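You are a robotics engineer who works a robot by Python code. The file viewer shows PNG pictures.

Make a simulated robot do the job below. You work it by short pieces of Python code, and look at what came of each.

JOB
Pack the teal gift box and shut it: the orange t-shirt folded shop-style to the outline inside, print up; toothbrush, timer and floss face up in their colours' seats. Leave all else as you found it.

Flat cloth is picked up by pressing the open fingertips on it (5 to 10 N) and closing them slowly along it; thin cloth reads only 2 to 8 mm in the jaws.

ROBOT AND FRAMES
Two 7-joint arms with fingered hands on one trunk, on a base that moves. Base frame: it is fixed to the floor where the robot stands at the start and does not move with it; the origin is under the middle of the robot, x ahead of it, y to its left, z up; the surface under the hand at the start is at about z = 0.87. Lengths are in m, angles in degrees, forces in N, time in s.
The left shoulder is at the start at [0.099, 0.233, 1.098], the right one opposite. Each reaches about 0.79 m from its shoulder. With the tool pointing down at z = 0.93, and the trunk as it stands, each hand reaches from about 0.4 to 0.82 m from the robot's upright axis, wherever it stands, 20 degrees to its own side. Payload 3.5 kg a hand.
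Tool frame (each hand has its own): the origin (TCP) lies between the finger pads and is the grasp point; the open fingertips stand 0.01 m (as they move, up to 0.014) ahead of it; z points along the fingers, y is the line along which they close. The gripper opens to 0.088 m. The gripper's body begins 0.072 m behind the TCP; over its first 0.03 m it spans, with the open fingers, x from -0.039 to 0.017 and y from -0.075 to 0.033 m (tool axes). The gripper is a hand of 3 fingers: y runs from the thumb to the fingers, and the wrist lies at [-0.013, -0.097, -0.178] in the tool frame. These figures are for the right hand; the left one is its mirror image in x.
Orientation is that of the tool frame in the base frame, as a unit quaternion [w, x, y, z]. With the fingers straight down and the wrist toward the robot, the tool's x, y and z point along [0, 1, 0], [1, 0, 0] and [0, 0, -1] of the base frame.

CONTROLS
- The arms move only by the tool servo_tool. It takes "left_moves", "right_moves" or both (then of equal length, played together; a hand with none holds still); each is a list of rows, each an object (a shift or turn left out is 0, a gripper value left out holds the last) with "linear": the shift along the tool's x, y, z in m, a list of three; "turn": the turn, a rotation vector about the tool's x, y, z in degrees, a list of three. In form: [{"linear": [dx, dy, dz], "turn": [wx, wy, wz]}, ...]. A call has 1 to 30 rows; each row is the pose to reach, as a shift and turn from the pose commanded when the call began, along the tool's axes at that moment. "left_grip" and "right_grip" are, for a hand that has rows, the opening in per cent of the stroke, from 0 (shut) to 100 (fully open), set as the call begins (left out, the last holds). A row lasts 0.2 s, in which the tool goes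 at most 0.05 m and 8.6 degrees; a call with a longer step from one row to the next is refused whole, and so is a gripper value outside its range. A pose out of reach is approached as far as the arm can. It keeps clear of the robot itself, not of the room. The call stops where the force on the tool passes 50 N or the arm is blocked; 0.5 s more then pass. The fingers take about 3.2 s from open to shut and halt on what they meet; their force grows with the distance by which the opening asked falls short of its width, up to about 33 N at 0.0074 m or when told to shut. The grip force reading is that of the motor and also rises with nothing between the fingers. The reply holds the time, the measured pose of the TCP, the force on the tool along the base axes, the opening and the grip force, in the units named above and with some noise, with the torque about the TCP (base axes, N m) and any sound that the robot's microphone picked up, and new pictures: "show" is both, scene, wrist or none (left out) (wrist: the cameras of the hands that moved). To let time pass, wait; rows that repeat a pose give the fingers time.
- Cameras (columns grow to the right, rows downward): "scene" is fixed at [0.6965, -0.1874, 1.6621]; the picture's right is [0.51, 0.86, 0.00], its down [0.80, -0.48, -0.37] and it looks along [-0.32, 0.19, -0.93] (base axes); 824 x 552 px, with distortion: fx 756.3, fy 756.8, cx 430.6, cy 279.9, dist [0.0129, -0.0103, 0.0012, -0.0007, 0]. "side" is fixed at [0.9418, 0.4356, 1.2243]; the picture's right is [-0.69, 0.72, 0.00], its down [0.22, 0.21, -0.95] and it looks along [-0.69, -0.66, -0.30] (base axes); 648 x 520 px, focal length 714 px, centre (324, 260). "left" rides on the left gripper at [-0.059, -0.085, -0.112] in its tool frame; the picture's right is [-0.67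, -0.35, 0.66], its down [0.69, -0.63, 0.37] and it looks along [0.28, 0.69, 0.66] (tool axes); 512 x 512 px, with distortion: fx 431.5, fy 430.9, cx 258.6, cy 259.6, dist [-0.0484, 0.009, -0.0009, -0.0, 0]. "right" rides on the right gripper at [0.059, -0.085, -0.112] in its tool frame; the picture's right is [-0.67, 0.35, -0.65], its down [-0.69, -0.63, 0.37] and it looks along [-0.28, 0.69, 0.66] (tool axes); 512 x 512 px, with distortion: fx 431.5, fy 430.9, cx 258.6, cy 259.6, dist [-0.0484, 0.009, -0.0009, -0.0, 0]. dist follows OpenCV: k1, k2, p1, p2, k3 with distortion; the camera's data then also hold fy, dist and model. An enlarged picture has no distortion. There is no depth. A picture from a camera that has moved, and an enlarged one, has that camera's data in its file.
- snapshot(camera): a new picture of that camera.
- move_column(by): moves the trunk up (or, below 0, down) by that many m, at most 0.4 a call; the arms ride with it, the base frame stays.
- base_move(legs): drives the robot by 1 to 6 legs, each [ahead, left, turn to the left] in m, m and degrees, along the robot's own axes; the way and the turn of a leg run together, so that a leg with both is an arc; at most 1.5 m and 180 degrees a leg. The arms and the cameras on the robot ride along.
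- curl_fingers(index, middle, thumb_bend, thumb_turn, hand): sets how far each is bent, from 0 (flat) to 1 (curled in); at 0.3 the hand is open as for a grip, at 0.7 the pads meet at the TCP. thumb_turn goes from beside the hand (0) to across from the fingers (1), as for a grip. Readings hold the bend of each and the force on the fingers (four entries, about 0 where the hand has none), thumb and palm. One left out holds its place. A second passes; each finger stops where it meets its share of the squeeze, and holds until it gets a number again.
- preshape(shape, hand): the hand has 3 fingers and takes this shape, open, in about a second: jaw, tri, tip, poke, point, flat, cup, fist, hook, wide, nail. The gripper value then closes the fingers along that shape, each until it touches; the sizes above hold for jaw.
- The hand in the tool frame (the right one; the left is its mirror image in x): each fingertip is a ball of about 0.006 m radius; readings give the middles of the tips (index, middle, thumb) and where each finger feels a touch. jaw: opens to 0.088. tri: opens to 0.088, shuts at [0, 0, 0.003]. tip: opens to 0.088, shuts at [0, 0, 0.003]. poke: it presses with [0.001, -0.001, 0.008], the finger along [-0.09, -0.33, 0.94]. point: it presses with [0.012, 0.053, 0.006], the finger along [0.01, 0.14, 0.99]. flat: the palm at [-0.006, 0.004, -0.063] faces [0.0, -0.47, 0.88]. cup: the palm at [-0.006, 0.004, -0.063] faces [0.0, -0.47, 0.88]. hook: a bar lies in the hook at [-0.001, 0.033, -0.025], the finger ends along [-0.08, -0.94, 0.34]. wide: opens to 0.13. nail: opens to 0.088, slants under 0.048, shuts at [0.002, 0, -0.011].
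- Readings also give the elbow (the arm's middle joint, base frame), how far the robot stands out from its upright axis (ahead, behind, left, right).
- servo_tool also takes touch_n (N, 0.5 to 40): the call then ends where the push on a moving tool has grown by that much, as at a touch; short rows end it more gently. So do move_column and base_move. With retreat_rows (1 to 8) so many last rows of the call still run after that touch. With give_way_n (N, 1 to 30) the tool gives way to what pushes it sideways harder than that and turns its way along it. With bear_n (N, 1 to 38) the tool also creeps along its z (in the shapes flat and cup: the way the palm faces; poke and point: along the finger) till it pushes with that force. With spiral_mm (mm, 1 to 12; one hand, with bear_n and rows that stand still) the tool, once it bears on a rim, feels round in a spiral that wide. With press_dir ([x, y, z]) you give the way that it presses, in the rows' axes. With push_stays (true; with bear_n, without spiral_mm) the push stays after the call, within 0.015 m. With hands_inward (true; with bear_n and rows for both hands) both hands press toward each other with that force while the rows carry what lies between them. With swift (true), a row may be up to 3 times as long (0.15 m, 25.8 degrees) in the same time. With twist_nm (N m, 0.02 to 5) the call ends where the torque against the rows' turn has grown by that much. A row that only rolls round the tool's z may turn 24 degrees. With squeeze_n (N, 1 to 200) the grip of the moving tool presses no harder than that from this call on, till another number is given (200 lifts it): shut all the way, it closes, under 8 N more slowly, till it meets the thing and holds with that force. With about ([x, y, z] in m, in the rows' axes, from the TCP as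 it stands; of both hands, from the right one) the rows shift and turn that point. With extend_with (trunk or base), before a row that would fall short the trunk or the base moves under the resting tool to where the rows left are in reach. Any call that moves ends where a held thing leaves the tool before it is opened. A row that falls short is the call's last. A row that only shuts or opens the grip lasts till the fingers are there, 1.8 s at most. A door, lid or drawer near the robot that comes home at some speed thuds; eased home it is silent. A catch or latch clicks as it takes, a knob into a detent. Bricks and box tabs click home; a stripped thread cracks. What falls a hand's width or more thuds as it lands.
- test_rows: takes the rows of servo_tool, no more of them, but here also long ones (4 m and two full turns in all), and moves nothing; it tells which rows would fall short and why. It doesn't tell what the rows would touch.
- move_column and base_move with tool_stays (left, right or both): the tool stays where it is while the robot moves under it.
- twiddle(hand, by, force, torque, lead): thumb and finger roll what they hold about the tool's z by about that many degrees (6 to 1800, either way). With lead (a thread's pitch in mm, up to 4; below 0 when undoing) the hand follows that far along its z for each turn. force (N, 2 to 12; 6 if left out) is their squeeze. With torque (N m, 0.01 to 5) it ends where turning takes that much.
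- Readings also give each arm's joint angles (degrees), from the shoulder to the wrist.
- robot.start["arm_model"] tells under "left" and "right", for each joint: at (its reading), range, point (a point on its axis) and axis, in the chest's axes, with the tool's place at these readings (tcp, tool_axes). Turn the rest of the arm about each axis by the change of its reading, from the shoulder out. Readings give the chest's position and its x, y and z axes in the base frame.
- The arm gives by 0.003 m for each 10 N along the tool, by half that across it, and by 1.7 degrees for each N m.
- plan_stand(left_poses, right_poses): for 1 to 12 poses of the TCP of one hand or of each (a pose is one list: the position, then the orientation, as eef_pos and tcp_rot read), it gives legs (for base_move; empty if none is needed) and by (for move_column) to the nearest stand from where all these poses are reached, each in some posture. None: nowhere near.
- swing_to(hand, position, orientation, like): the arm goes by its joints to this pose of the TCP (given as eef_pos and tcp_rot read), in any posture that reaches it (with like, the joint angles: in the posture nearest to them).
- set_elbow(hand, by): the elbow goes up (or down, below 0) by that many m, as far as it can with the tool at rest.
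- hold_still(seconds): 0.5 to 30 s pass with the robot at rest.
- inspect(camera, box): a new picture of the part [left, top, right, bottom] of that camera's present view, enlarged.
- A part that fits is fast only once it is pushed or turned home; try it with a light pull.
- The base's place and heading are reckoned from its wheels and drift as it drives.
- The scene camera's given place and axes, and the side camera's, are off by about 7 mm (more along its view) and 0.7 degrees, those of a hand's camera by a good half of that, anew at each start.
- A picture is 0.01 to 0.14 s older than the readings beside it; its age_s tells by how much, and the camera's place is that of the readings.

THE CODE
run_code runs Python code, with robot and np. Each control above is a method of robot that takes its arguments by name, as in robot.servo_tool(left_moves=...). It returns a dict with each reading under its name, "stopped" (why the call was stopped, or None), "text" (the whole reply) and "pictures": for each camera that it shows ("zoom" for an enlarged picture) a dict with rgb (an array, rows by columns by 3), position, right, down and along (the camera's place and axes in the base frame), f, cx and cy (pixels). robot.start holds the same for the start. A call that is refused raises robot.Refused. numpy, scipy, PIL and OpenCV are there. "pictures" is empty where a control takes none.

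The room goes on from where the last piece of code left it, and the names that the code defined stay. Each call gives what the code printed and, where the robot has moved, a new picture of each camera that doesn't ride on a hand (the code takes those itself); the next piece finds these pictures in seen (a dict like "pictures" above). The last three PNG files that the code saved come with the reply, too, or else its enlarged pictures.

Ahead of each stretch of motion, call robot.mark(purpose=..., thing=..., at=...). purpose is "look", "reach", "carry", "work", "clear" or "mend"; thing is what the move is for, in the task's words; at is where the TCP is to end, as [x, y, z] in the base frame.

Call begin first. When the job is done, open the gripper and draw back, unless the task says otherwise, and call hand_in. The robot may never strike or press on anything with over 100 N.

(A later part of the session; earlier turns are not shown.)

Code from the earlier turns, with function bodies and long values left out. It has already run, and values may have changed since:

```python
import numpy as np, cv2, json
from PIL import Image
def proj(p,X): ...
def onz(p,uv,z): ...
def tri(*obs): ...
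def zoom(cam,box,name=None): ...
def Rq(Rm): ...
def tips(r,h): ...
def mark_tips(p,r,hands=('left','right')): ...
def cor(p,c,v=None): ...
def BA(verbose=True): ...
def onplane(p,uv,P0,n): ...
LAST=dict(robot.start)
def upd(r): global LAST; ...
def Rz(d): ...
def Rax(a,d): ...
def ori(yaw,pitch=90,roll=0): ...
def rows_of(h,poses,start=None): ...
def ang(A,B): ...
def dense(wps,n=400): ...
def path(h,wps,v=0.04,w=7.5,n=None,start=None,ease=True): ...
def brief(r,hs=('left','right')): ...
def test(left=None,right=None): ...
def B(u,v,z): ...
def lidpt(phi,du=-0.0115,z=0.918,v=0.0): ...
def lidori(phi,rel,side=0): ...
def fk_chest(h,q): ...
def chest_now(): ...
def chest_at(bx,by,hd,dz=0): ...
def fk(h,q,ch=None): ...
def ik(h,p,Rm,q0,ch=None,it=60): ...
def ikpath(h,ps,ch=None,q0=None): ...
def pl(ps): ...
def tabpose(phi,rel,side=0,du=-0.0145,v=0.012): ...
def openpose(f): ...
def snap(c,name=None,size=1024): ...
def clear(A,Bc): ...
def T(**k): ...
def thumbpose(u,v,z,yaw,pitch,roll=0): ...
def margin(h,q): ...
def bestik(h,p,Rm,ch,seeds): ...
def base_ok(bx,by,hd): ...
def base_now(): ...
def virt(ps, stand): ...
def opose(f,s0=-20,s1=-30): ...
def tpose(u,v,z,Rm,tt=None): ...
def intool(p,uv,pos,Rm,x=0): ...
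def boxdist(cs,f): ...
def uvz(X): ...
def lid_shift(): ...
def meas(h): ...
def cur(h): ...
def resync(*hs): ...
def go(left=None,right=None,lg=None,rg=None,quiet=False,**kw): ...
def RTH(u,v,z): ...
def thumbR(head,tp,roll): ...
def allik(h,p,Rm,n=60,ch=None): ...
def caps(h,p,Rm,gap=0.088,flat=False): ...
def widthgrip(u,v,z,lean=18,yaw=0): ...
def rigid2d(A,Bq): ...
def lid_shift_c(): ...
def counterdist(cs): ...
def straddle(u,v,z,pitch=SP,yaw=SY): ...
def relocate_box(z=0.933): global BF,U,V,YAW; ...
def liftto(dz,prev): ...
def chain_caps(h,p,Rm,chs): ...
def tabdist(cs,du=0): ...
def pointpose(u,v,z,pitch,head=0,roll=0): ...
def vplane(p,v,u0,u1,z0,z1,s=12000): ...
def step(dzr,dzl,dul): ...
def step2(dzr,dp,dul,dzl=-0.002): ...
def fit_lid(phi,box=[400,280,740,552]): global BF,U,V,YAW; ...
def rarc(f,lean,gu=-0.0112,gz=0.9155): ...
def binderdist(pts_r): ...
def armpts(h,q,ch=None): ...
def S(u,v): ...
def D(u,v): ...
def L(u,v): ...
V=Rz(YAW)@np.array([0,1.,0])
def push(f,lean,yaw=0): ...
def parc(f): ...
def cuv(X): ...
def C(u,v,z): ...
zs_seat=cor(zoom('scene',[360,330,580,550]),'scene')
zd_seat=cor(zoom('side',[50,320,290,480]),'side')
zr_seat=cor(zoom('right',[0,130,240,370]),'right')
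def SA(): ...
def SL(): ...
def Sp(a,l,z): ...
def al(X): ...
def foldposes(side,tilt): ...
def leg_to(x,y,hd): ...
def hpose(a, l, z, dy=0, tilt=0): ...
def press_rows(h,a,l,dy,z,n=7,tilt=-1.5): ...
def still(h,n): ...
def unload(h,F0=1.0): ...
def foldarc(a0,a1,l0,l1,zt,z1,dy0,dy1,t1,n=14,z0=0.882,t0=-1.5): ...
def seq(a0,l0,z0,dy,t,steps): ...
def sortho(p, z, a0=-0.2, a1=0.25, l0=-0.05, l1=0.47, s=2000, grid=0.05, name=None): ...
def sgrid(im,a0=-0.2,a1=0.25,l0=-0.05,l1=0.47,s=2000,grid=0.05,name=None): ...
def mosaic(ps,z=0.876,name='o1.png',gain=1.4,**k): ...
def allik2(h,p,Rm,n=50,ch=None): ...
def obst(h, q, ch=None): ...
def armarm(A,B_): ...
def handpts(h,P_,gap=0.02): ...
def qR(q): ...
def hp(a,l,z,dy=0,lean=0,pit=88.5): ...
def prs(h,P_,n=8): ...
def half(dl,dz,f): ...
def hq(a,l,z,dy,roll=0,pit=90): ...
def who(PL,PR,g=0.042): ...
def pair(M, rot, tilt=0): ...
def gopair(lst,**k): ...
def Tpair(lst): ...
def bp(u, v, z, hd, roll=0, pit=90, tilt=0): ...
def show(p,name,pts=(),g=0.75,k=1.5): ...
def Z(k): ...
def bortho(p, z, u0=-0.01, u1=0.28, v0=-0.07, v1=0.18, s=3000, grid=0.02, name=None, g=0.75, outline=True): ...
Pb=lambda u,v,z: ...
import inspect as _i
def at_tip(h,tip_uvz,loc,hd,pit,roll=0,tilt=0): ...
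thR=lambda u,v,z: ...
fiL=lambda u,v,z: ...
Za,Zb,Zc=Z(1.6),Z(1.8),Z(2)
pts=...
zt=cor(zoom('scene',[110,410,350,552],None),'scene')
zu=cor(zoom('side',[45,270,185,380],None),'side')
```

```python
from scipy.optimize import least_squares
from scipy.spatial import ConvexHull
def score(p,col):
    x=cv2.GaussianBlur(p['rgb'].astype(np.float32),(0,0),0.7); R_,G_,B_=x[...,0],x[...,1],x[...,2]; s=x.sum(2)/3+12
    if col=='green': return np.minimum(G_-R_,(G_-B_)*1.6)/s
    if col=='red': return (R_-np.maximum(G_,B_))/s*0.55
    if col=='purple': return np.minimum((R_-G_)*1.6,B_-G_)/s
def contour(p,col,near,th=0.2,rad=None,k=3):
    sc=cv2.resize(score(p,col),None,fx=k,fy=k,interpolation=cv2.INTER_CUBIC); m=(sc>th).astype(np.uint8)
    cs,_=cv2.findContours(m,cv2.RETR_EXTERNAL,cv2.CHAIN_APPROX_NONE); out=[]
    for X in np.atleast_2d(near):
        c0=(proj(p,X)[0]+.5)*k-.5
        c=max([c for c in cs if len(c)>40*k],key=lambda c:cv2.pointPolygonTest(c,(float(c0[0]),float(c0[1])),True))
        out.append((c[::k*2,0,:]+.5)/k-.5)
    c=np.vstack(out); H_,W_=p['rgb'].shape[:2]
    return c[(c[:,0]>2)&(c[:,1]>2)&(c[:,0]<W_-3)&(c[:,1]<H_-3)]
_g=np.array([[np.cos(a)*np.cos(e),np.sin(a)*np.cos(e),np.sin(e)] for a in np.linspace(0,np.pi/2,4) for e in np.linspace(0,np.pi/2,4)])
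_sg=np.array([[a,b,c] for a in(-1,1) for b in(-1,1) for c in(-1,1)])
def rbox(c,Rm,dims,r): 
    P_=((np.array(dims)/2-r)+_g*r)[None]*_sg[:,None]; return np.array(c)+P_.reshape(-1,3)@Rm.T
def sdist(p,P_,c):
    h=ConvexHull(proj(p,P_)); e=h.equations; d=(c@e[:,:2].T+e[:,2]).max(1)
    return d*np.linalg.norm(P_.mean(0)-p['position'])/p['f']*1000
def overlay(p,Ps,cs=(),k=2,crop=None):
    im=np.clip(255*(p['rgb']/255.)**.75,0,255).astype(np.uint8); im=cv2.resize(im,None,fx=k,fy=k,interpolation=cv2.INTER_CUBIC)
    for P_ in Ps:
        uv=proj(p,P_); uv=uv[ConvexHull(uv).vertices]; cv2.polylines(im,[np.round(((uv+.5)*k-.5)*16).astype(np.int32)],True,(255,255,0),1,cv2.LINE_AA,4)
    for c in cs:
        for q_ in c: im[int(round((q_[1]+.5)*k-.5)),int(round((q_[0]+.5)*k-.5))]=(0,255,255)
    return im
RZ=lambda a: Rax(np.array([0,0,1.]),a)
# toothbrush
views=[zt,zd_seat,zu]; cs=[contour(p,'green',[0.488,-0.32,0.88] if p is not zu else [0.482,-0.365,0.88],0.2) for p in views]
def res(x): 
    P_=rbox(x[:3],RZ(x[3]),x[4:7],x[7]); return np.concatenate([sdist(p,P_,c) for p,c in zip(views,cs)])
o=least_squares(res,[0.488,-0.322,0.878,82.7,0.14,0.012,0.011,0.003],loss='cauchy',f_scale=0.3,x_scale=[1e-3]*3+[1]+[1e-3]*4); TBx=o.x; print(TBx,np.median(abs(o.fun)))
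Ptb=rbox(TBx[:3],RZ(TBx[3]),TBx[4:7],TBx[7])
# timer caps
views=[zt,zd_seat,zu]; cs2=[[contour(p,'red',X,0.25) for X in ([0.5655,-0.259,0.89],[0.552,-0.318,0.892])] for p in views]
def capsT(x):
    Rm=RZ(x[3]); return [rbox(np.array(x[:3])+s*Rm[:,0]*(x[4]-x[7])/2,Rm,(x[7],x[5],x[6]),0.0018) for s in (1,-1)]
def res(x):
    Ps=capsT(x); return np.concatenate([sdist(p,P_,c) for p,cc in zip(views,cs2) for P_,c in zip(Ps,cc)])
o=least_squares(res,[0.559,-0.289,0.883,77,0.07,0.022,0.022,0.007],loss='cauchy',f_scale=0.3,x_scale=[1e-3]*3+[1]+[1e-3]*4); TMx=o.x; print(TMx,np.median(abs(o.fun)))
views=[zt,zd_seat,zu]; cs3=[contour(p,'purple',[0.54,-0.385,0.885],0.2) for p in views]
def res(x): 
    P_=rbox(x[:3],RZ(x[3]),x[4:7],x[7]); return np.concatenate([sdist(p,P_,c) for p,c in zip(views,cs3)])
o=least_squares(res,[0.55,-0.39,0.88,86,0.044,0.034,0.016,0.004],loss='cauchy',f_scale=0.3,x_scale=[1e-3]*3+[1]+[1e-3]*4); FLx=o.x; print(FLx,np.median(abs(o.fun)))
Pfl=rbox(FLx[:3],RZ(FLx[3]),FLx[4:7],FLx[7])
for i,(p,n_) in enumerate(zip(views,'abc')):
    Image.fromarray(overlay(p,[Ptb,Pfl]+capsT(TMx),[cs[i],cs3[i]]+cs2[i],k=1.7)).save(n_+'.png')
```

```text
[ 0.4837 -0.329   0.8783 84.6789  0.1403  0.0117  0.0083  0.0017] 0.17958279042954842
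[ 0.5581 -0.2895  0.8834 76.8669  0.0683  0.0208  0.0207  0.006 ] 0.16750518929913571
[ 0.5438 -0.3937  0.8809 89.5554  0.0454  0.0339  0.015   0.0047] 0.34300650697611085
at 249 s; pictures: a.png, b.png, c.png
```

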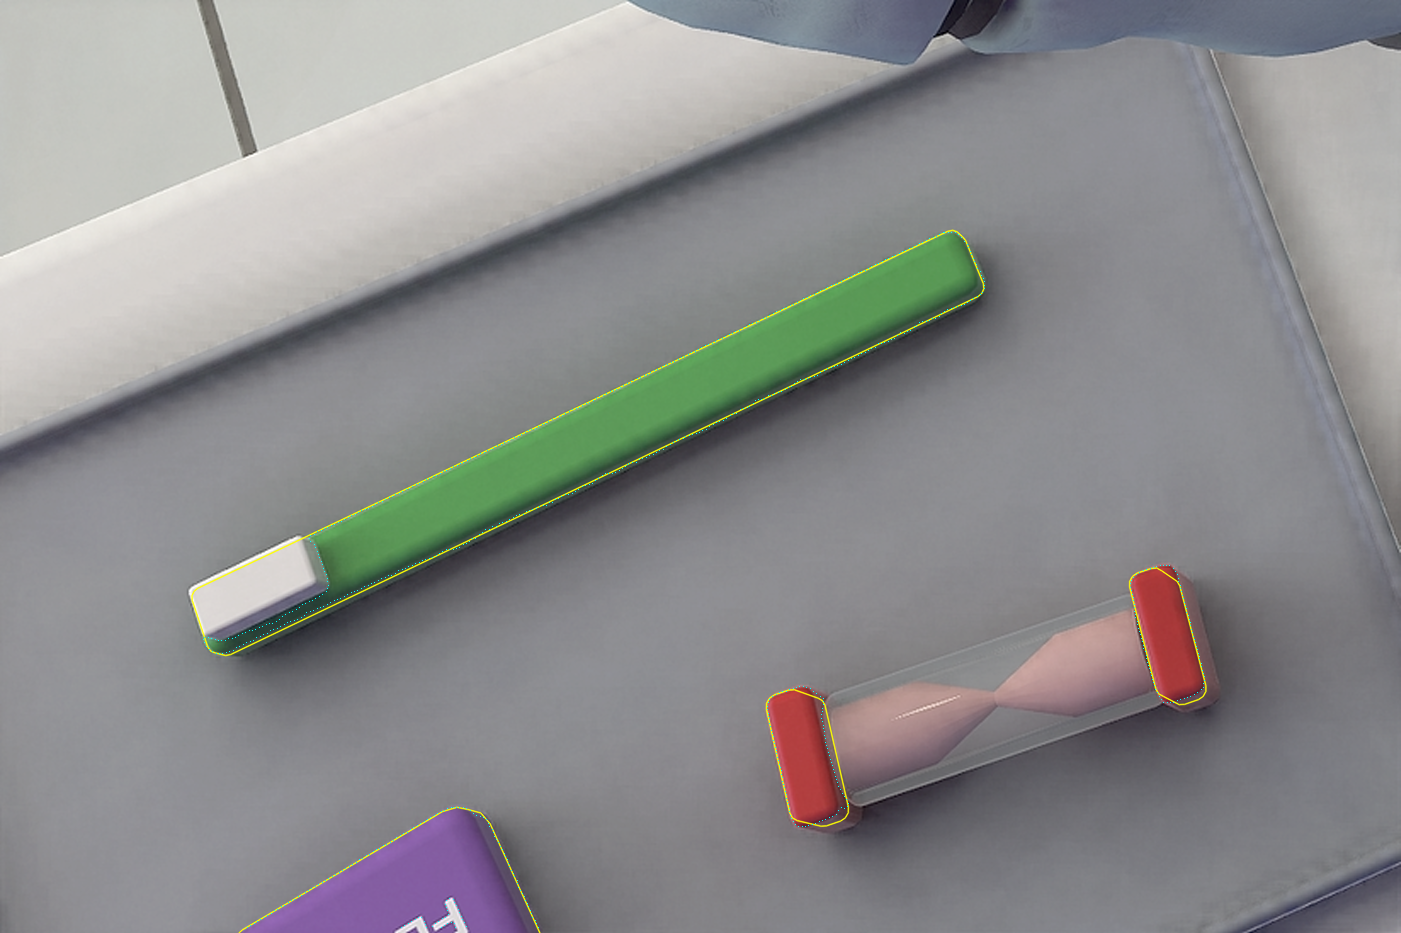

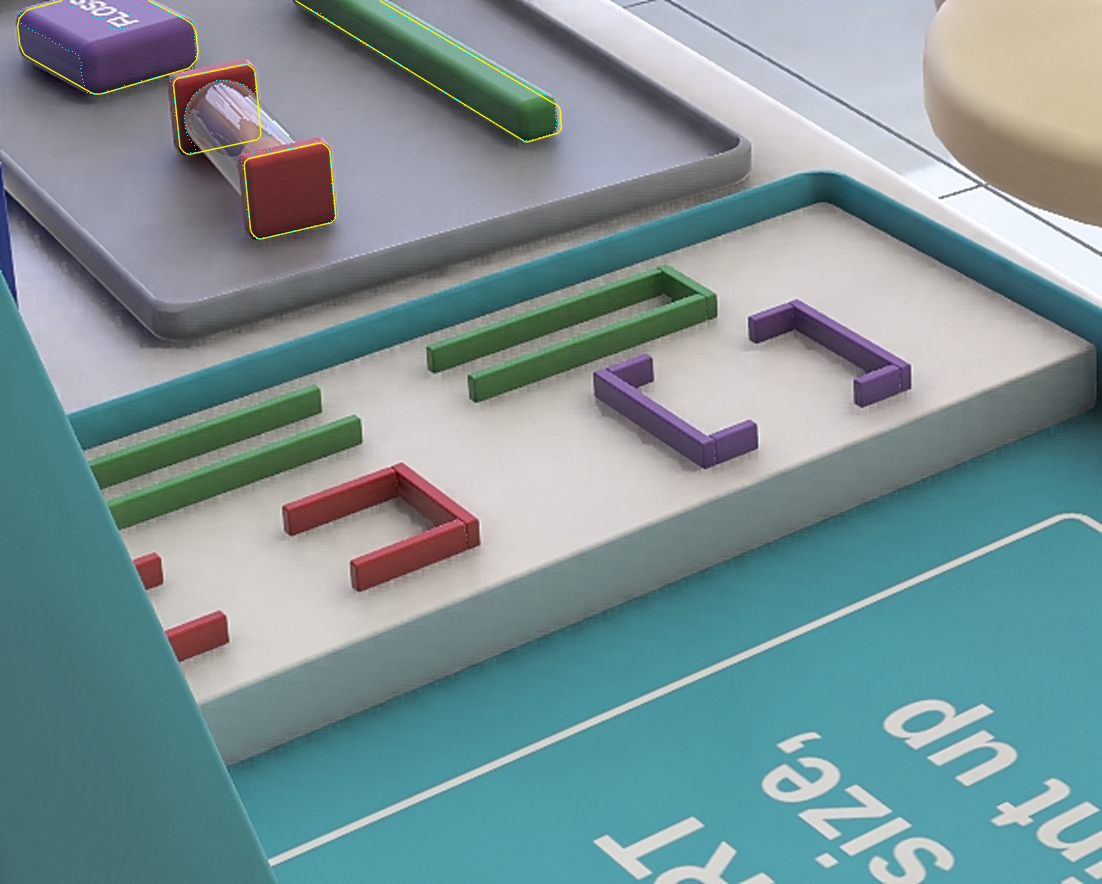

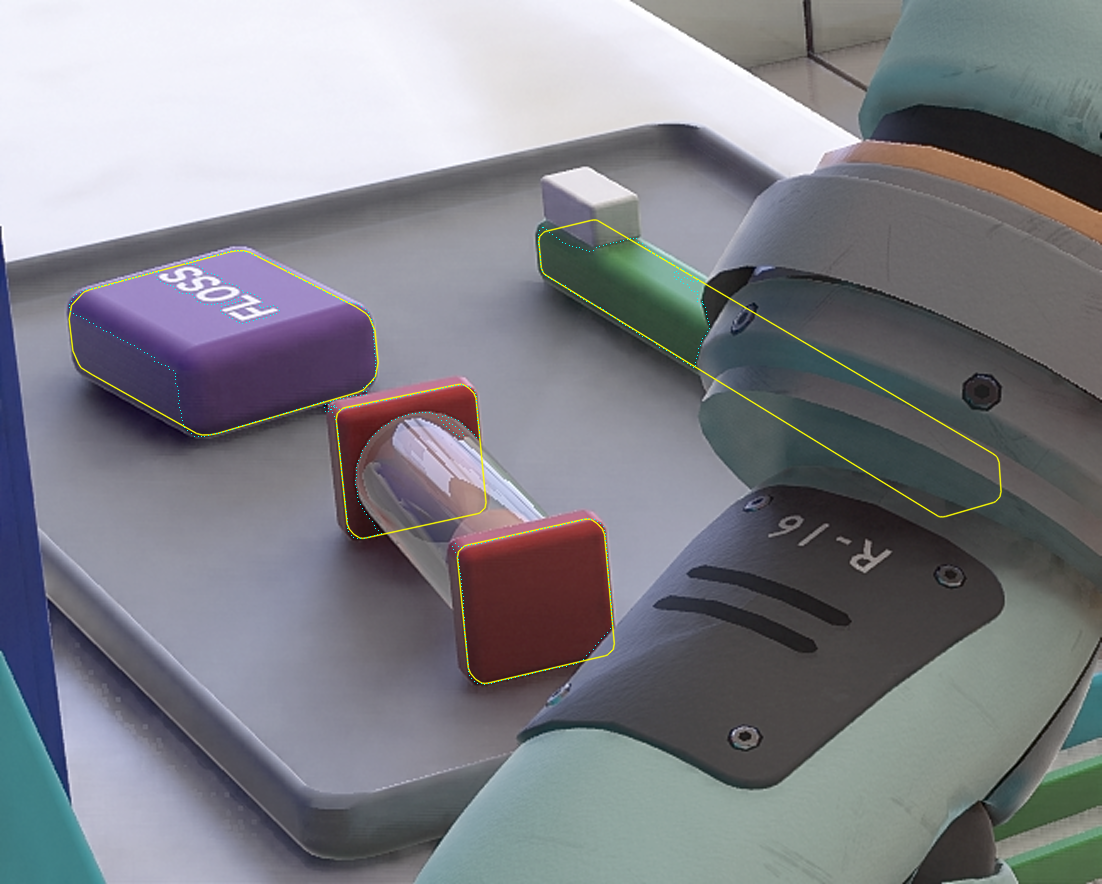

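```python
SEAT={'tb':(0.1315,-0.1396),'tm':(0.1864,-0.0913),'fl':(0.0712,-0.0938)}; ZI=0.8895; ZT=0.873
ITEM={'tb':(0.484,-0.329,84.7),'tm':(0.5578,-0.289,76.9),'fl':(0.5438,-0.3935,89.5)}
GH={'tb':0.0105,'tm':0.014,'fl':0.012}
for k_ in SEAT:
  for roll in (0,-10,10,-20,20):
    P=bp(*SEAT[k_],ZI+GH[k_],85.8,roll,90)
    pp=path('right',[(P[0]+[0,0,0.06],P[1]),P],ease=False)
    q,e=ikpath('right',pp)[-1]
    print(k_,roll,np.round(q),round(e,4),obst('right',q),'hand only',binderdist([(c[1],c[2]) for c in caps('right',*P,0.02)]))
```

```text
tb 0 [102.  70. -96.  93. 156. -64. -53.] 0.0 {'roll': 0.535, 'spray': 0.861, 'lid': 0.114, 'low': 0.021, 'binder': -0.011} hand only -0.002
tb -10 [104.  75. -99. 101. 148. -50. -58.] 0.0 {'roll': 0.538, 'spray': 0.861, 'lid': 0.118, 'low': 0.02, 'binder': 0.02} hand only 0.03
tb 10 [ 93.  65. -82.  83. 159. -83. -40.] 0.0 {'roll': 0.533, 'spray': 0.861, 'lid': 0.091, 'low': 0.019, 'binder': -0.042} hand only -0.032
tb -20 [ 130.   71. -136.  108.  -19.   26.   69.] 0.0 {'roll': 0.541, 'spray': 0.861, 'lid': 0.12, 'low': 0.019, 'binder': 0.045} hand only 0.056
tb 20 [  79.   55.  -57.   72.  158. -108.  -19.] 0.0 {'roll': 0.531, 'spray': 0.861, 'lid': 0.069, 'low': 0.018, 'binder': -0.052} hand only -0.042
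tm 0 [100.  57. -89.  77. 155. -71. -48.] 0.0 {'roll': 0.465, 'spray': 0.805, 'lid': 0.057, 'low': 0.024, 'binder': -0.032} hand only -0.023
tm -10 [101.  62. -91.  87. 146. -56. -53.] 0.0 {'roll': 0.467, 'spray': 0.805, 'lid': 0.065, 'low': 0.023, 'binder': -0.025} hand only -0.016
tm 10 [ 94.  50. -78.  64. 159. -89. -37.] 0.0 {'roll': 0.463, 'spray': 0.805, 'lid': 0.033, 'low': 0.023, 'binder': -0.05} hand only -0.02
tm -20 [ 132.   54. -140.   95.    5.   29.   55.] 0.0 {'roll': 0.47, 'spray': 0.805, 'lid': 0.065, 'low': 0.022, 'binder': 0.001} hand only 0.011
tm 20 [  88.   40.  -60.   49.  158. -114.  -21.] 0.0 {'roll': 0.461, 'spray': 0.805, 'lid': 0.004, 'low': 0.021, 'binder': -0.046} hand only -0.018
fl 0 [ 109.   73. -102.  110.  148.  -50.  -45.] 0.0 {'roll': 0.538, 'spray': 0.829, 'lid': 0.168, 'low': 0.022, 'binder': 0.052} hand only 0.062
fl -10 [ 114.   76. -109.  118.  137.  -37.  -48.] 0.0 {'roll': 0.541, 'spray': 0.829, 'lid': 0.178, 'low': 0.021, 'binder': 0.083} hand only 0.093
fl 10 [105.  69. -98. 102. 157. -63. -41.] 0.0 {'roll': 0.535, 'spray': 0.829, 'lid': 0.143, 'low': 0.02, 'binder': 0.022} hand only 0.032
fl -20 [ 123.   77. -121.  125.  121.  -21.  -47.] 0.0001 {'roll': 0.545, 'spray': 0.829, 'lid': 0.18, 'low': 0.021, 'binder': 0.113} hand only 0.122
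fl 20 [ 90.  64. -77.  94. 158. -83. -25.] 0.0 {'roll': 0.532, 'spray': 0.829, 'lid': 0.112, 'low': 0.019, 'binder': -0.006} hand only 0.004
at 249 s; pictures: none, as the robot has not moved
```

```python
ps=snap('scene',None)
for px in [(107,320),(43,232),(20,414),(0,303),(310,220),(330,275)]:
    X=onz(ps,px,0.04); print(px,X,cuv(X))
print([l for l in LAST['text'].split('\n') if 'stands out' in l or 'chest' in l or 'trunk' in l])
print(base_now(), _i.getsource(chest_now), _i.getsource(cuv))
def pick(k_,dz=0,hd_off=-90): 
    x,y,a=ITEM[k_]; return (np.array([x,y,ZT+GH[k_]+dz]),ori(a+hd_off,90))
def place(k_,dz=0): return bp(*SEAT[k_],ZI+GH[k_]+dz,-94.2,0,90)
b0,h0=base_now()
for cv_,hd in ((-0.05,-8.1),(-0.12,-8.1),(-0.2,-8.1),(-0.28,-8.1),(0.0,-30),(-0.08,-25)):
    st=C(0.10,cv_,0); stand=(st[0],st[1],hd); print('stand',cv_,hd)
    q=np.array(LAST['left_joint angles'])
    for k_ in SEAT:
        seq=[place(k_,0.06),pick(k_,0.06),pick(k_),pick(k_,0.06),place(k_,0.06),place(k_)]
        pp=path('left',seq,ease=False,start=place('tb',0.06))
        qs=ikpath('left',virt(pp,stand),q0=q); 
        i0=int(np.argmin([p[0][2] for p in pp]))
        print('  ',k_,'err',round(max(e for _,e in qs),4),'margin',round(min(margin('left',q_) for q_,_ in qs)),np.round(qs[i0][0]),np.round(qs[-1][0])); q=qs[-1][0]
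```

```text
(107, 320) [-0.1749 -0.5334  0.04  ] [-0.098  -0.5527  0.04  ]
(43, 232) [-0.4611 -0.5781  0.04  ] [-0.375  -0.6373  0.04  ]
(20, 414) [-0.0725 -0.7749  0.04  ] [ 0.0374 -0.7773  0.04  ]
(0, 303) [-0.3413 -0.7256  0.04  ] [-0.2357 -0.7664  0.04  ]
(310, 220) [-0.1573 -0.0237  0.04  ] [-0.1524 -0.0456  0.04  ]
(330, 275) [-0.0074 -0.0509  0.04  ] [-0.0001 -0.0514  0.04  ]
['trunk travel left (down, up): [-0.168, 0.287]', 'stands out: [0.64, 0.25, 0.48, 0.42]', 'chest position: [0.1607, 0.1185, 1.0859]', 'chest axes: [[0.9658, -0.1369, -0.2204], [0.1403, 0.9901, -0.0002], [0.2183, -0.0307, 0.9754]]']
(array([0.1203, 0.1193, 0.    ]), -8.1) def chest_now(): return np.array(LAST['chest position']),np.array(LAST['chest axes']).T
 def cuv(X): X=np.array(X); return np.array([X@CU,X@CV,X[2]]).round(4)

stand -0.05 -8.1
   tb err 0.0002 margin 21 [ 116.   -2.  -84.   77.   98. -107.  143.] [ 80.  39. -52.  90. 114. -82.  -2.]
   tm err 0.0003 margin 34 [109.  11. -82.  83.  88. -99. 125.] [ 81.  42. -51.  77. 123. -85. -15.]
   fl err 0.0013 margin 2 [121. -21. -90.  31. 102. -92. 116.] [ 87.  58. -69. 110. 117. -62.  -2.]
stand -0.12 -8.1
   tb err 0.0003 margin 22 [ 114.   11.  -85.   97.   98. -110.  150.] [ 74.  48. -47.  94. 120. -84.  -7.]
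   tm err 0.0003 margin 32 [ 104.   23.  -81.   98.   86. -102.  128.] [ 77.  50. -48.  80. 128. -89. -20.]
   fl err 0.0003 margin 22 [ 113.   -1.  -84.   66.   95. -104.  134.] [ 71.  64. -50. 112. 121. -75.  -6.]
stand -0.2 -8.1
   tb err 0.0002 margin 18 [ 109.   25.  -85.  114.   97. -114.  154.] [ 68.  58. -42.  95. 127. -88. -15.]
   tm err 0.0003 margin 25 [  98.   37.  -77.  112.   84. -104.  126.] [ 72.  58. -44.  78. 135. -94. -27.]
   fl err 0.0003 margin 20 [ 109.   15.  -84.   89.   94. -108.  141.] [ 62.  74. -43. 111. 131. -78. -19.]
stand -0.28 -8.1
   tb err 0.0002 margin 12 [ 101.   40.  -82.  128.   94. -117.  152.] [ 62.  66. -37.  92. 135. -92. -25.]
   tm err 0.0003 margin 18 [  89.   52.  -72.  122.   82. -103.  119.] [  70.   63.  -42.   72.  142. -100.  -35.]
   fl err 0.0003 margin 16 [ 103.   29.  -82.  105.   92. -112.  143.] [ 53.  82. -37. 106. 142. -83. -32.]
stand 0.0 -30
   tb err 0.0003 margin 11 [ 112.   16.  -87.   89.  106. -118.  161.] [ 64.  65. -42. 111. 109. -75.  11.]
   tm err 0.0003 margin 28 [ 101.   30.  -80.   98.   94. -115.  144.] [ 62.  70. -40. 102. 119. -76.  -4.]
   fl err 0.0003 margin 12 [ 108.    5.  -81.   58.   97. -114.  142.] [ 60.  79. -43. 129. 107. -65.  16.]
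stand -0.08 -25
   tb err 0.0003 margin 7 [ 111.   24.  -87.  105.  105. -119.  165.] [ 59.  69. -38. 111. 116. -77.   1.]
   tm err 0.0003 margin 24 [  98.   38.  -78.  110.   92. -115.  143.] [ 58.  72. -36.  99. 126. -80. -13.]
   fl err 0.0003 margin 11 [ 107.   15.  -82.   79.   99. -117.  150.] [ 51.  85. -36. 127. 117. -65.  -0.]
at 249 s; pictures: none, as the robot has not moved
```

```python
print(robot.start['right_eef_pos'],robot.start['left_eef_pos'],robot.start['right_joint angles'])
unload('right')
p,Rm=cur('right')
PARK=(C(0.44,-0.335,1.03),ori(-8,70))
WR=[(p-0.004*V+[0,0,0.012],Rm),(p-0.012*V+[0,0,0.05],Rm),bp(0.12,-0.09,1.0,10,0,74),(C(0.50,-0.2,1.025),ori(0,72)),PARK]
WL=[fiL(0.177,0.137,0.889),fiL(0.175,0.140,0.93),bp(0.125,0.17,0.975,-85,0,90),bp(0.09,0.15,0.99,-70,0,90)]
pr=path('right',WR,v=0.045); pL=path('left',WL,n=len(pr))
print(len(pr),T(left=pL,right=pr))
qr=ikpath('right',pr); ql=ikpath('left',pL)
for (q,e),(q2,e2) in zip(qr,ql): print(np.round(q),round(e,4),obst('right',q)['binder'],np.round(q2),armarm(armpts('right',q),armpts('left',q2)))
print(cuv(fk('right',qr[-1][0])[2][3]))
```

```text
[0.4239, -0.1967, 1.1331] [0.4641, 0.1526, 1.0853] [117.8, 85.9, -58.7, 127.9, -122.3, 114.2, -146.8]
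15 every row is in reach
[ 113.   53. -105.  107.   56.  -49.  100.] 0.0 0.102 [ 70.  52. -43.  90. 124. -88. -16.] 0.121
[ 119.   57. -105.  109.   62.  -49.   96.] 0.0001 0.104 [ 70.  54. -42.  90. 126. -90. -15.] 0.142
[ 122.   64. -105.  117.   64.  -53.   98.] 0.0 0.108 [ 72.  54. -42.  90. 128. -91. -14.] 0.157
[ 125.   71. -106.  126.   64.  -56.  101.] 0.0 0.119 [ 73.  55. -42.  91. 129. -92. -13.] 0.175
[ 127.   79. -107.  134.   65.  -59.  102.] 0.0001 0.104 [ 75.  57. -42.  93. 129. -91.  -9.] 0.201
[ 129.   88. -108.  140.   66.  -60.  100.] 0.0001 0.087 [ 75.  58. -42.  96. 129. -90.  -5.] 0.233
[ 161.   91. -145.  142.   61.  -49.   99.] 0.0034 0.076 [ 75.  60. -42. 100. 128. -89.  -1.] 0.265
[ 165.  106. -145.  142.   74.  -54.   80.] 0.013 0.076 [ 75.  62. -42. 104. 127. -87.   3.] 0.301
[ 168.  123. -143.  142.   85.  -66.   65.] 0.017 0.092 [ 76.  63. -42. 108. 125. -86.   8.] 0.338
[ 168.  138. -136.  142.   94.  -77.   55.] 0.0167 0.111 [ 76.  64. -42. 111. 123. -84.  12.] 0.346
[ 159.  145. -124.  142.   99.  -78.   48.] 0.0139 0.131 [ 77.  65. -43. 113. 121. -83.  17.] 0.346
[108. 145. -90. 142. 102. -44.  33.] 0.0091 0.151 [ 78.  66. -43. 116. 119. -82.  22.] 0.349
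[116. 145. -95. 138. 104. -53.  33.] 0.0269 0.151 [ 79.  66. -44. 118. 117. -82.  27.] 0.348
[116. 145. -95. 132. 109. -56.  27.] 0.0405 0.153 [ 80.  67. -45. 119. 115. -81.  31.] 0.348
[116. 145. -95. 129. 112. -57.  24.] 0.0455 0.154 [ 80.  67. -45. 120. 114. -81.  33.] 0.348
[ 0.0616 -0.3576  1.1387]
at 249 s; pictures: scene, side
```

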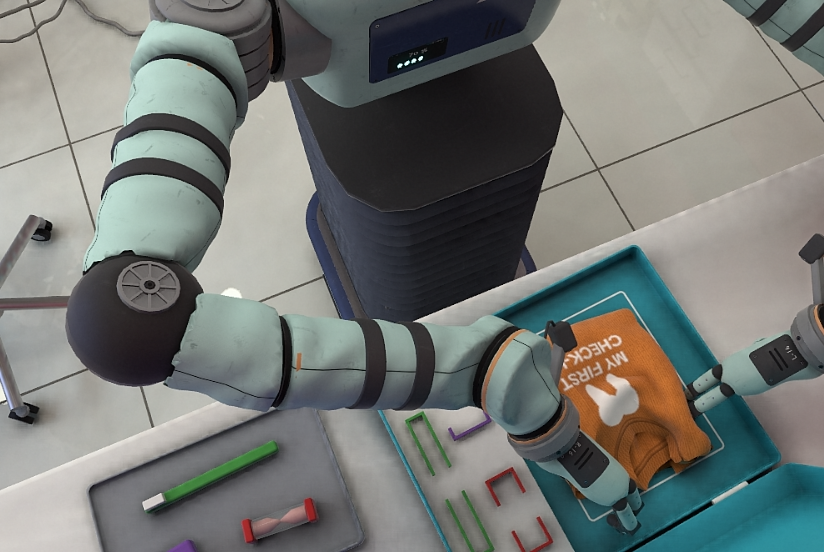

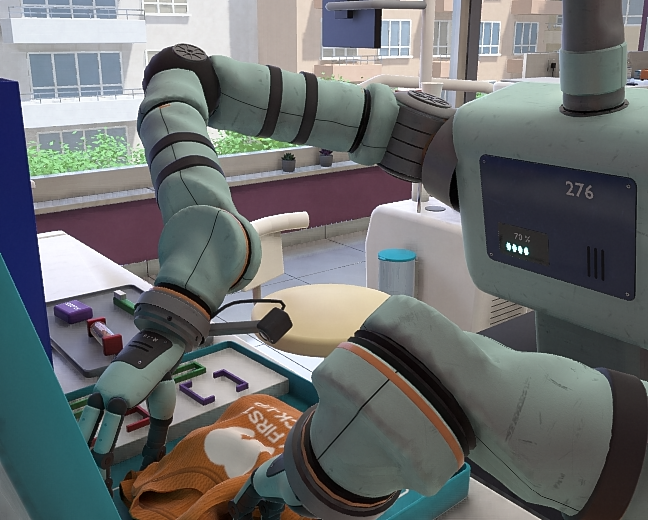

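```python
PARK=(C(0.545,-0.33,1.02),ori(0,90))
WR=[(p-0.004*V+[0,0,0.012],Rm),(p-0.012*V+[0,0,0.05],Rm),bp(0.14,-0.085,0.99,12,0,84),(C(0.56,-0.19,1.015),ori(8,90)),PARK]
pr=path('right',WR,v=0.042); pL=path('left',WL,n=len(pr))
print(len(pr),T(left=pL,right=pr))
qr=ikpath('right',pr); ql=ikpath('left',pL)
for (q,e),(q2,e2) in zip(qr,ql): print(np.round(q),round(e,4),obst('right',q)['binder'],cuv(fk('right',q)[2][3]))
```

```text
15 every row is in reach
[ 113.   53. -105.  107.   55.  -49.  100.] 0.0 0.102 [ 0.4674 -0.2114  1.1817]
[ 119.   56. -106.  108.   64.  -48.   94.] 0.0001 0.102 [ 0.4542 -0.2183  1.2089]
[ 124.   61. -108.  112.   72.  -49.   90.] 0.0001 0.102 [ 0.4339 -0.2358  1.231 ]
[ 128.   67. -109.  118.   78.  -51.   88.] 0.0 0.102 [ 0.411  -0.2573  1.2439]
[ 131.   73. -111.  123.   83.  -53.   83.] 0.0 0.102 [ 0.3854 -0.281   1.2498]
[ 133.   81. -112.  126.   87.  -54.   78.] 0.0001 0.075 [ 0.3563 -0.3074  1.247 ]
[ 135.   88. -114.  129.   92.  -55.   71.] 0.0001 0.055 [ 0.3254 -0.3316  1.2384]
[ 136.   96. -115.  130.   97.  -57.   63.] 0.0 0.05 [ 0.2939 -0.3519  1.2254]
[ 137.  103. -115.  129.  102.  -60.   55.] 0.0 0.059 [ 0.2638 -0.3673  1.2096]
[ 137.  109. -116.  127.  107.  -63.   47.] 0.0 0.067 [ 0.2371 -0.3776  1.1934]
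[ 138.  115. -115.  125.  111.  -67.   41.] 0.0 0.074 [ 0.2136 -0.384   1.1779]
[ 138.  119. -115.  122.  114.  -70.   36.] 0.0 0.08 [ 0.1937 -0.3873  1.1641]
[ 138.  123. -115.  118.  116.  -72.   31.] 0.0 0.083 [ 0.1794 -0.3885  1.1539]
[ 138.  125. -115.  114.  117.  -73.   27.] 0.0 0.085 [ 0.1721 -0.3887  1.1485]
[ 138.  125. -115.  112.  118.  -73.   25.] 0.0 0.085 [ 0.17   -0.3887  1.1469]
at 249 s; pictures: scene, side
```

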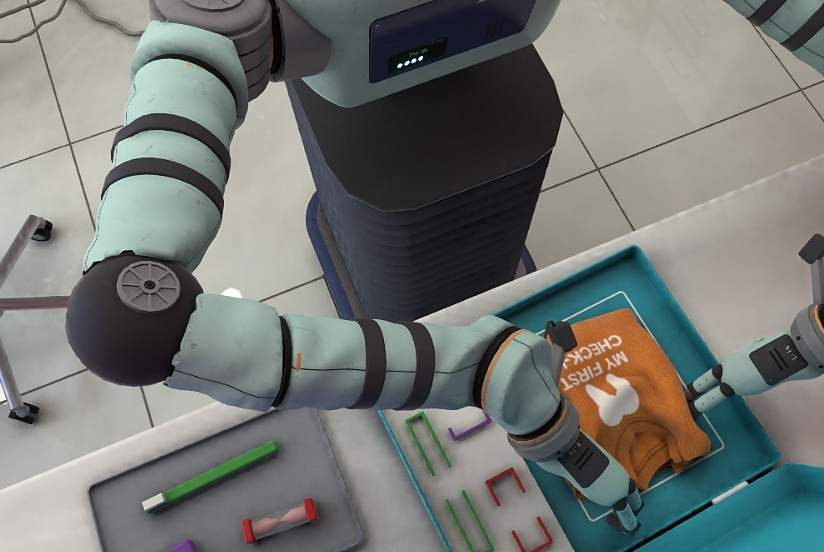

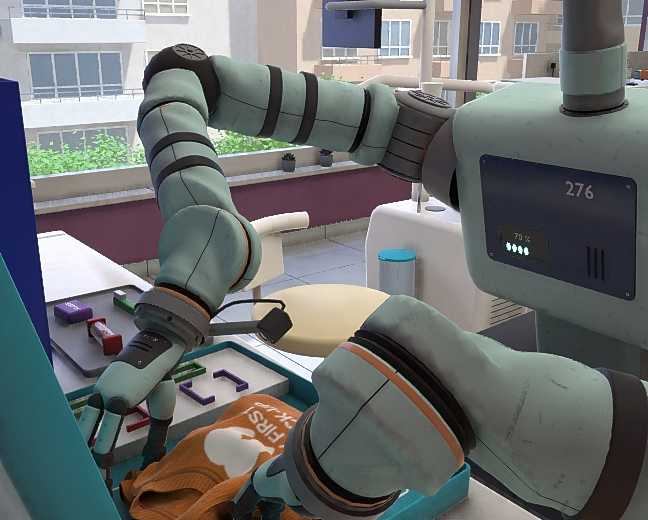

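```python
robot.mark(purpose='clear',thing='orange t-shirt',at=[float(x) for x in WL[-1][0]])
r=go(left=pL,right=pr)
zs=cor(zoom('scene',[470,240,800,540],None),'scene')
prh=snap('right','rh.png',1024)
plh=snap('left','lh.png',1024)
Image.fromarray(np.hstack([bortho(zs,0.88),bortho(plh,0.885)])).save('o1.png')
```

```text
t 252.8 stopped: None
  left [0.5965 0.1618 0.9896] F [0.6, 2.1, -0.3] gap 0.0664 grip 0.1 ff [0.0, 0.1, 0.1, 0.0, 0.0, 0.1] q [80.3, 66.9, -45.1, 119.9, 115.4, -81.7, 32.4]
  right [ 0.4929 -0.4022  1.0187] F [0.2, -0.1, -0.1] gap 0.0359 grip 0.1 ff [0.0, 0.1, 0.1, 0.1, 0.0, 0.0] q [136.6, 125.2, -113.6, 112.4, 118.4, -74.0, 25.8]
  > left joints allow a turn about the tool's z of: [70.0, -150.0]
  > right joints allow a turn about the tool's z of: [100.0, -50.0]
at 253 s; pictures: scene, side, rh.png, lh.png, o1.png
```

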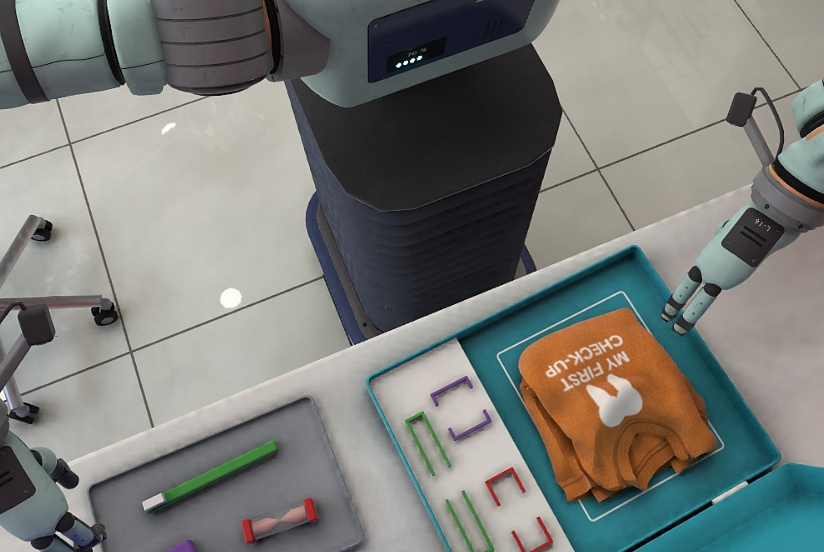

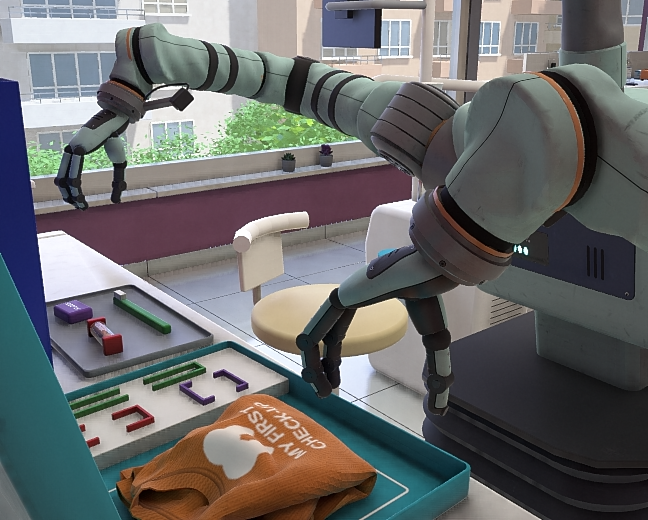

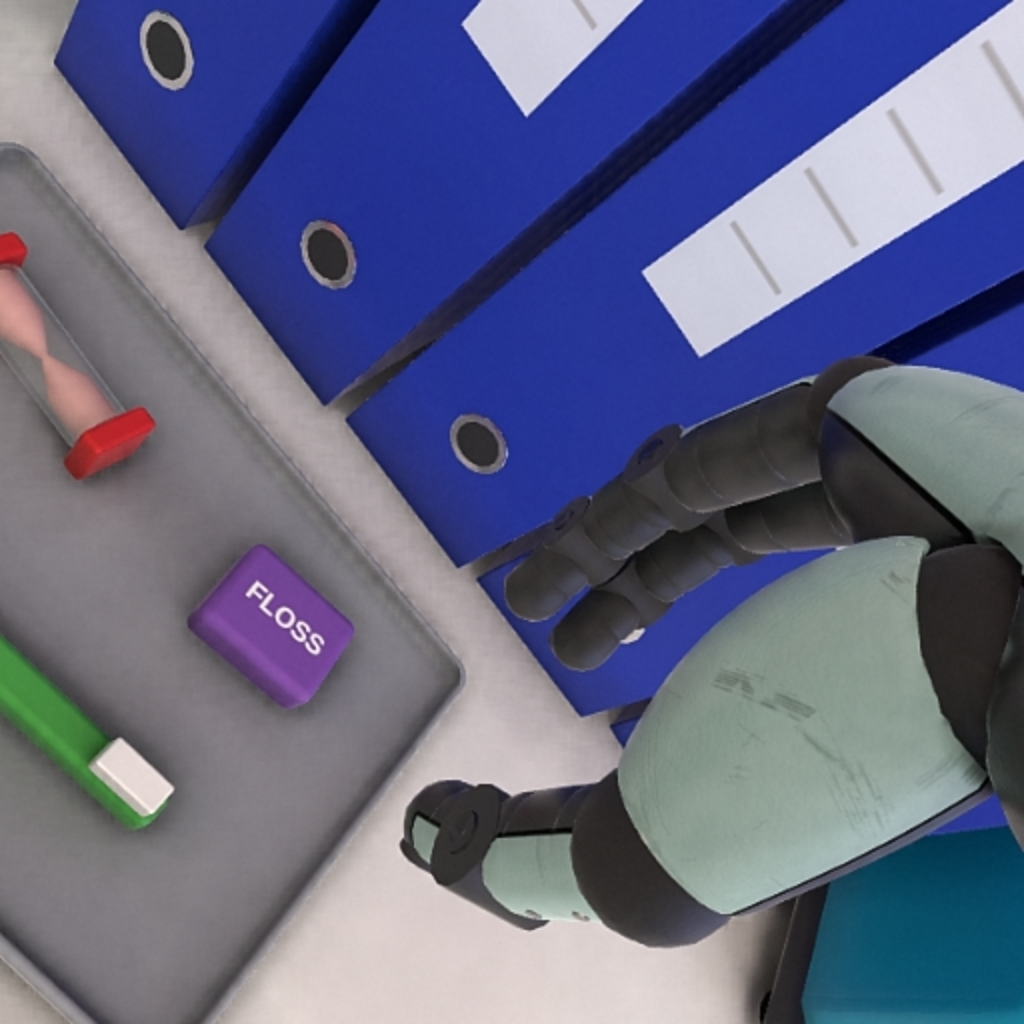

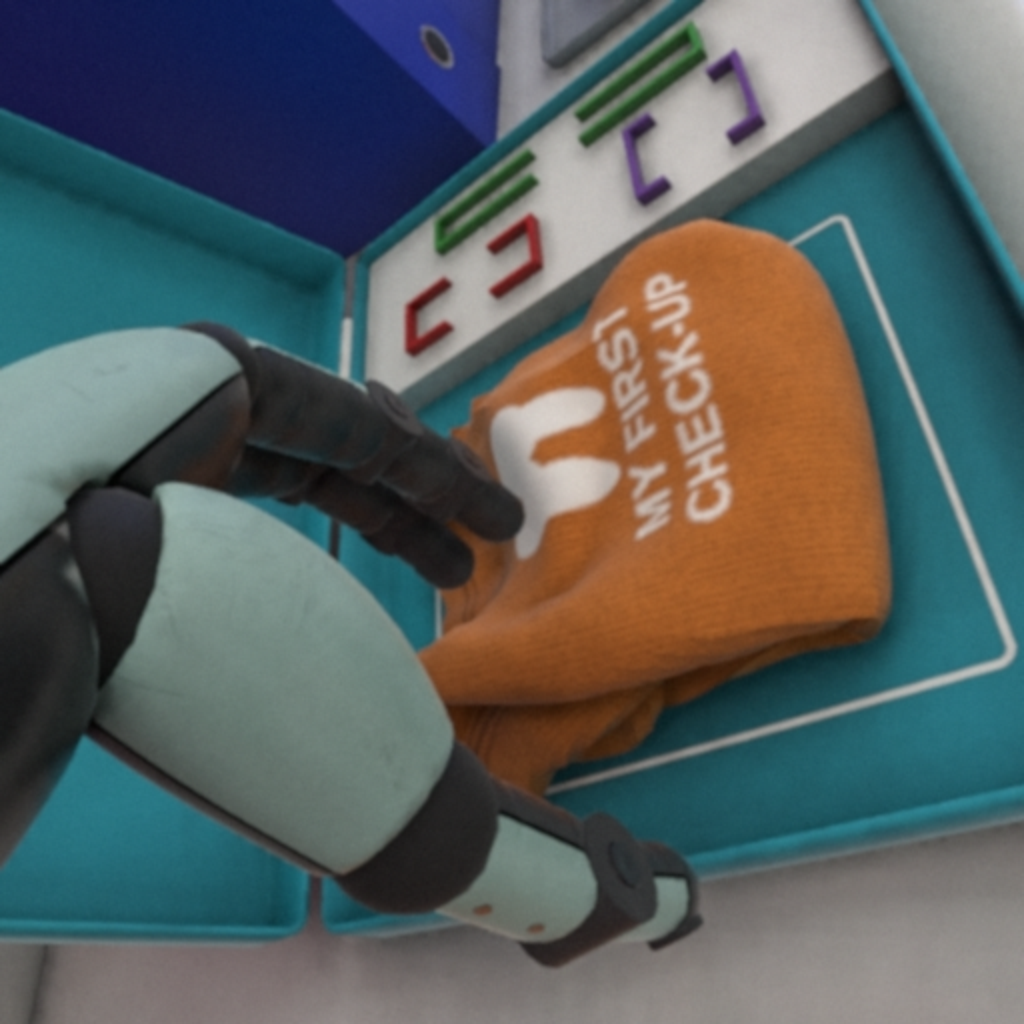

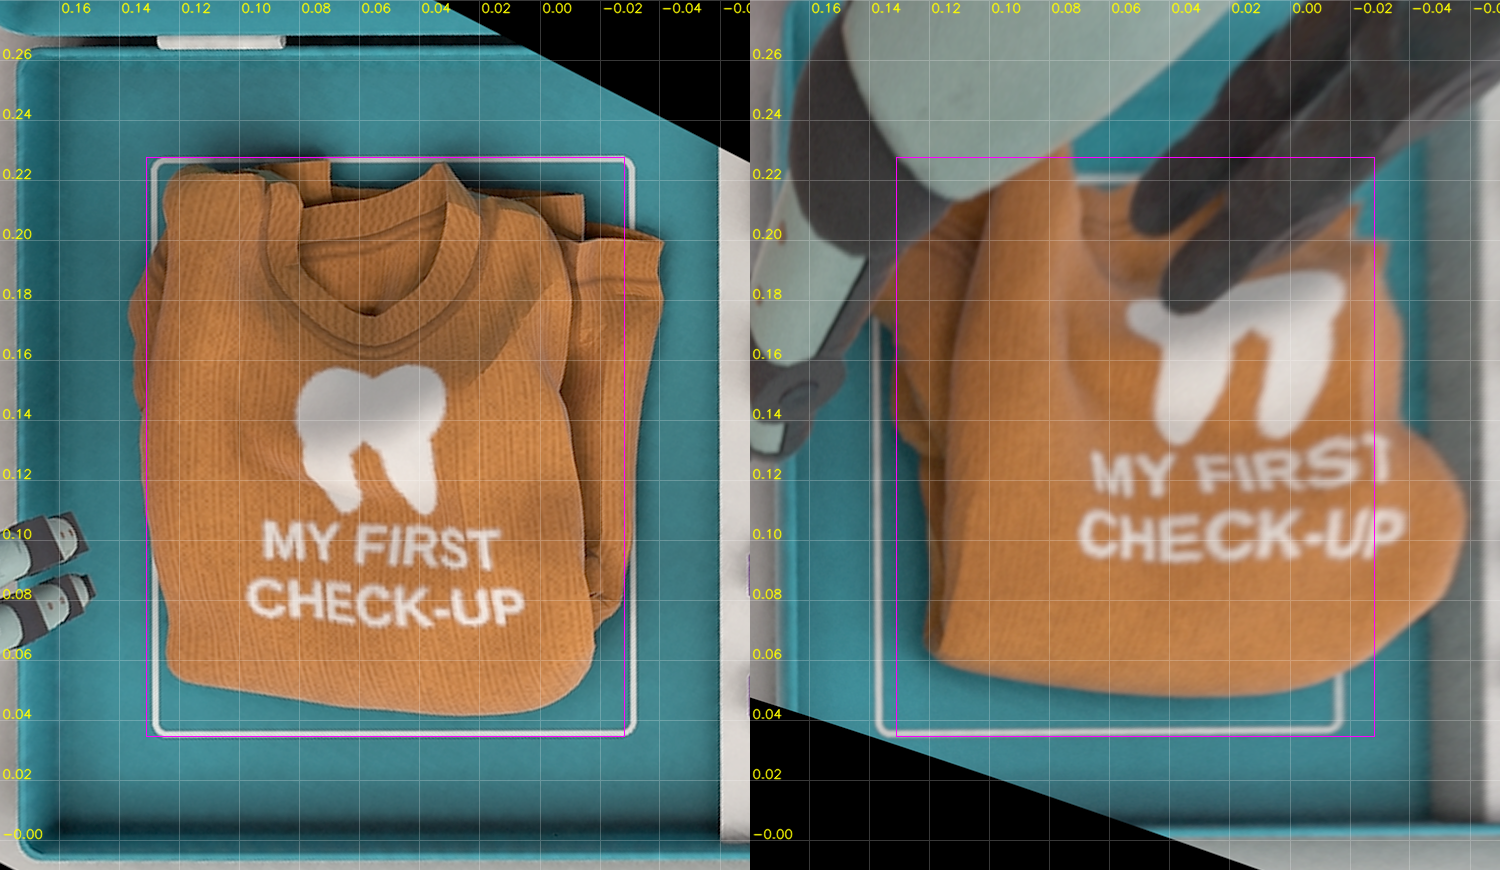

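```python
for px in [(765,1010),(795,900),(805,1000),(830,880),(1010,830),(612,727),(582,715),(462,568),(330,405),(55,62)]:
    print(px,cuv(onz(prh,L(*px),0.87)),cuv(onz(prh,L(*px),0.95)))
print(cuv(prh['position']))
zq=cor(zoom('right',[312,342,512,512],'zq.png'),'right')
zq2=cor(zoom('side',[0,150,200,310],'zq2.png'),'side')
show(cor(robot.start['pictures']['right'],'right'),'c.png',k=2)
```

```text
(765, 1010) [ 0.6623 -0.5856  0.87  ] [ 0.5974 -0.4901  0.95  ]
(795, 900) [ 0.7218 -0.5858  0.87  ] [ 0.6385 -0.4902  0.95  ]
(805, 1000) [ 0.6847 -0.6104  0.87  ] [ 0.6129 -0.5072  0.95  ]
(830, 880) [ 0.7523 -0.6079  0.87  ] [ 0.6595 -0.5055  0.95  ]
(1010, 830) [ 0.9483 -0.7915  0.87  ] [ 0.7948 -0.6321  0.95  ]
(612, 727) [ 0.6988 -0.4439  0.87  ] [ 0.6226 -0.3923  0.95  ]
(582, 715) [ 0.6894 -0.4277  0.87  ] [ 0.6161 -0.3812  0.95  ]
(462, 568) [ 0.6891 -0.3444  0.87  ] [ 0.6159 -0.3237  0.95  ]
(330, 405) [ 0.6889 -0.2602  0.87  ] [ 0.6158 -0.2656  0.95  ]
(55, 62) [ 0.689 -0.101  0.87 ] [ 0.6159 -0.1557  0.95  ]
[ 0.4531 -0.2775  1.1281]
at 253 s; pictures: zq.png, zq2.png, c.png
```

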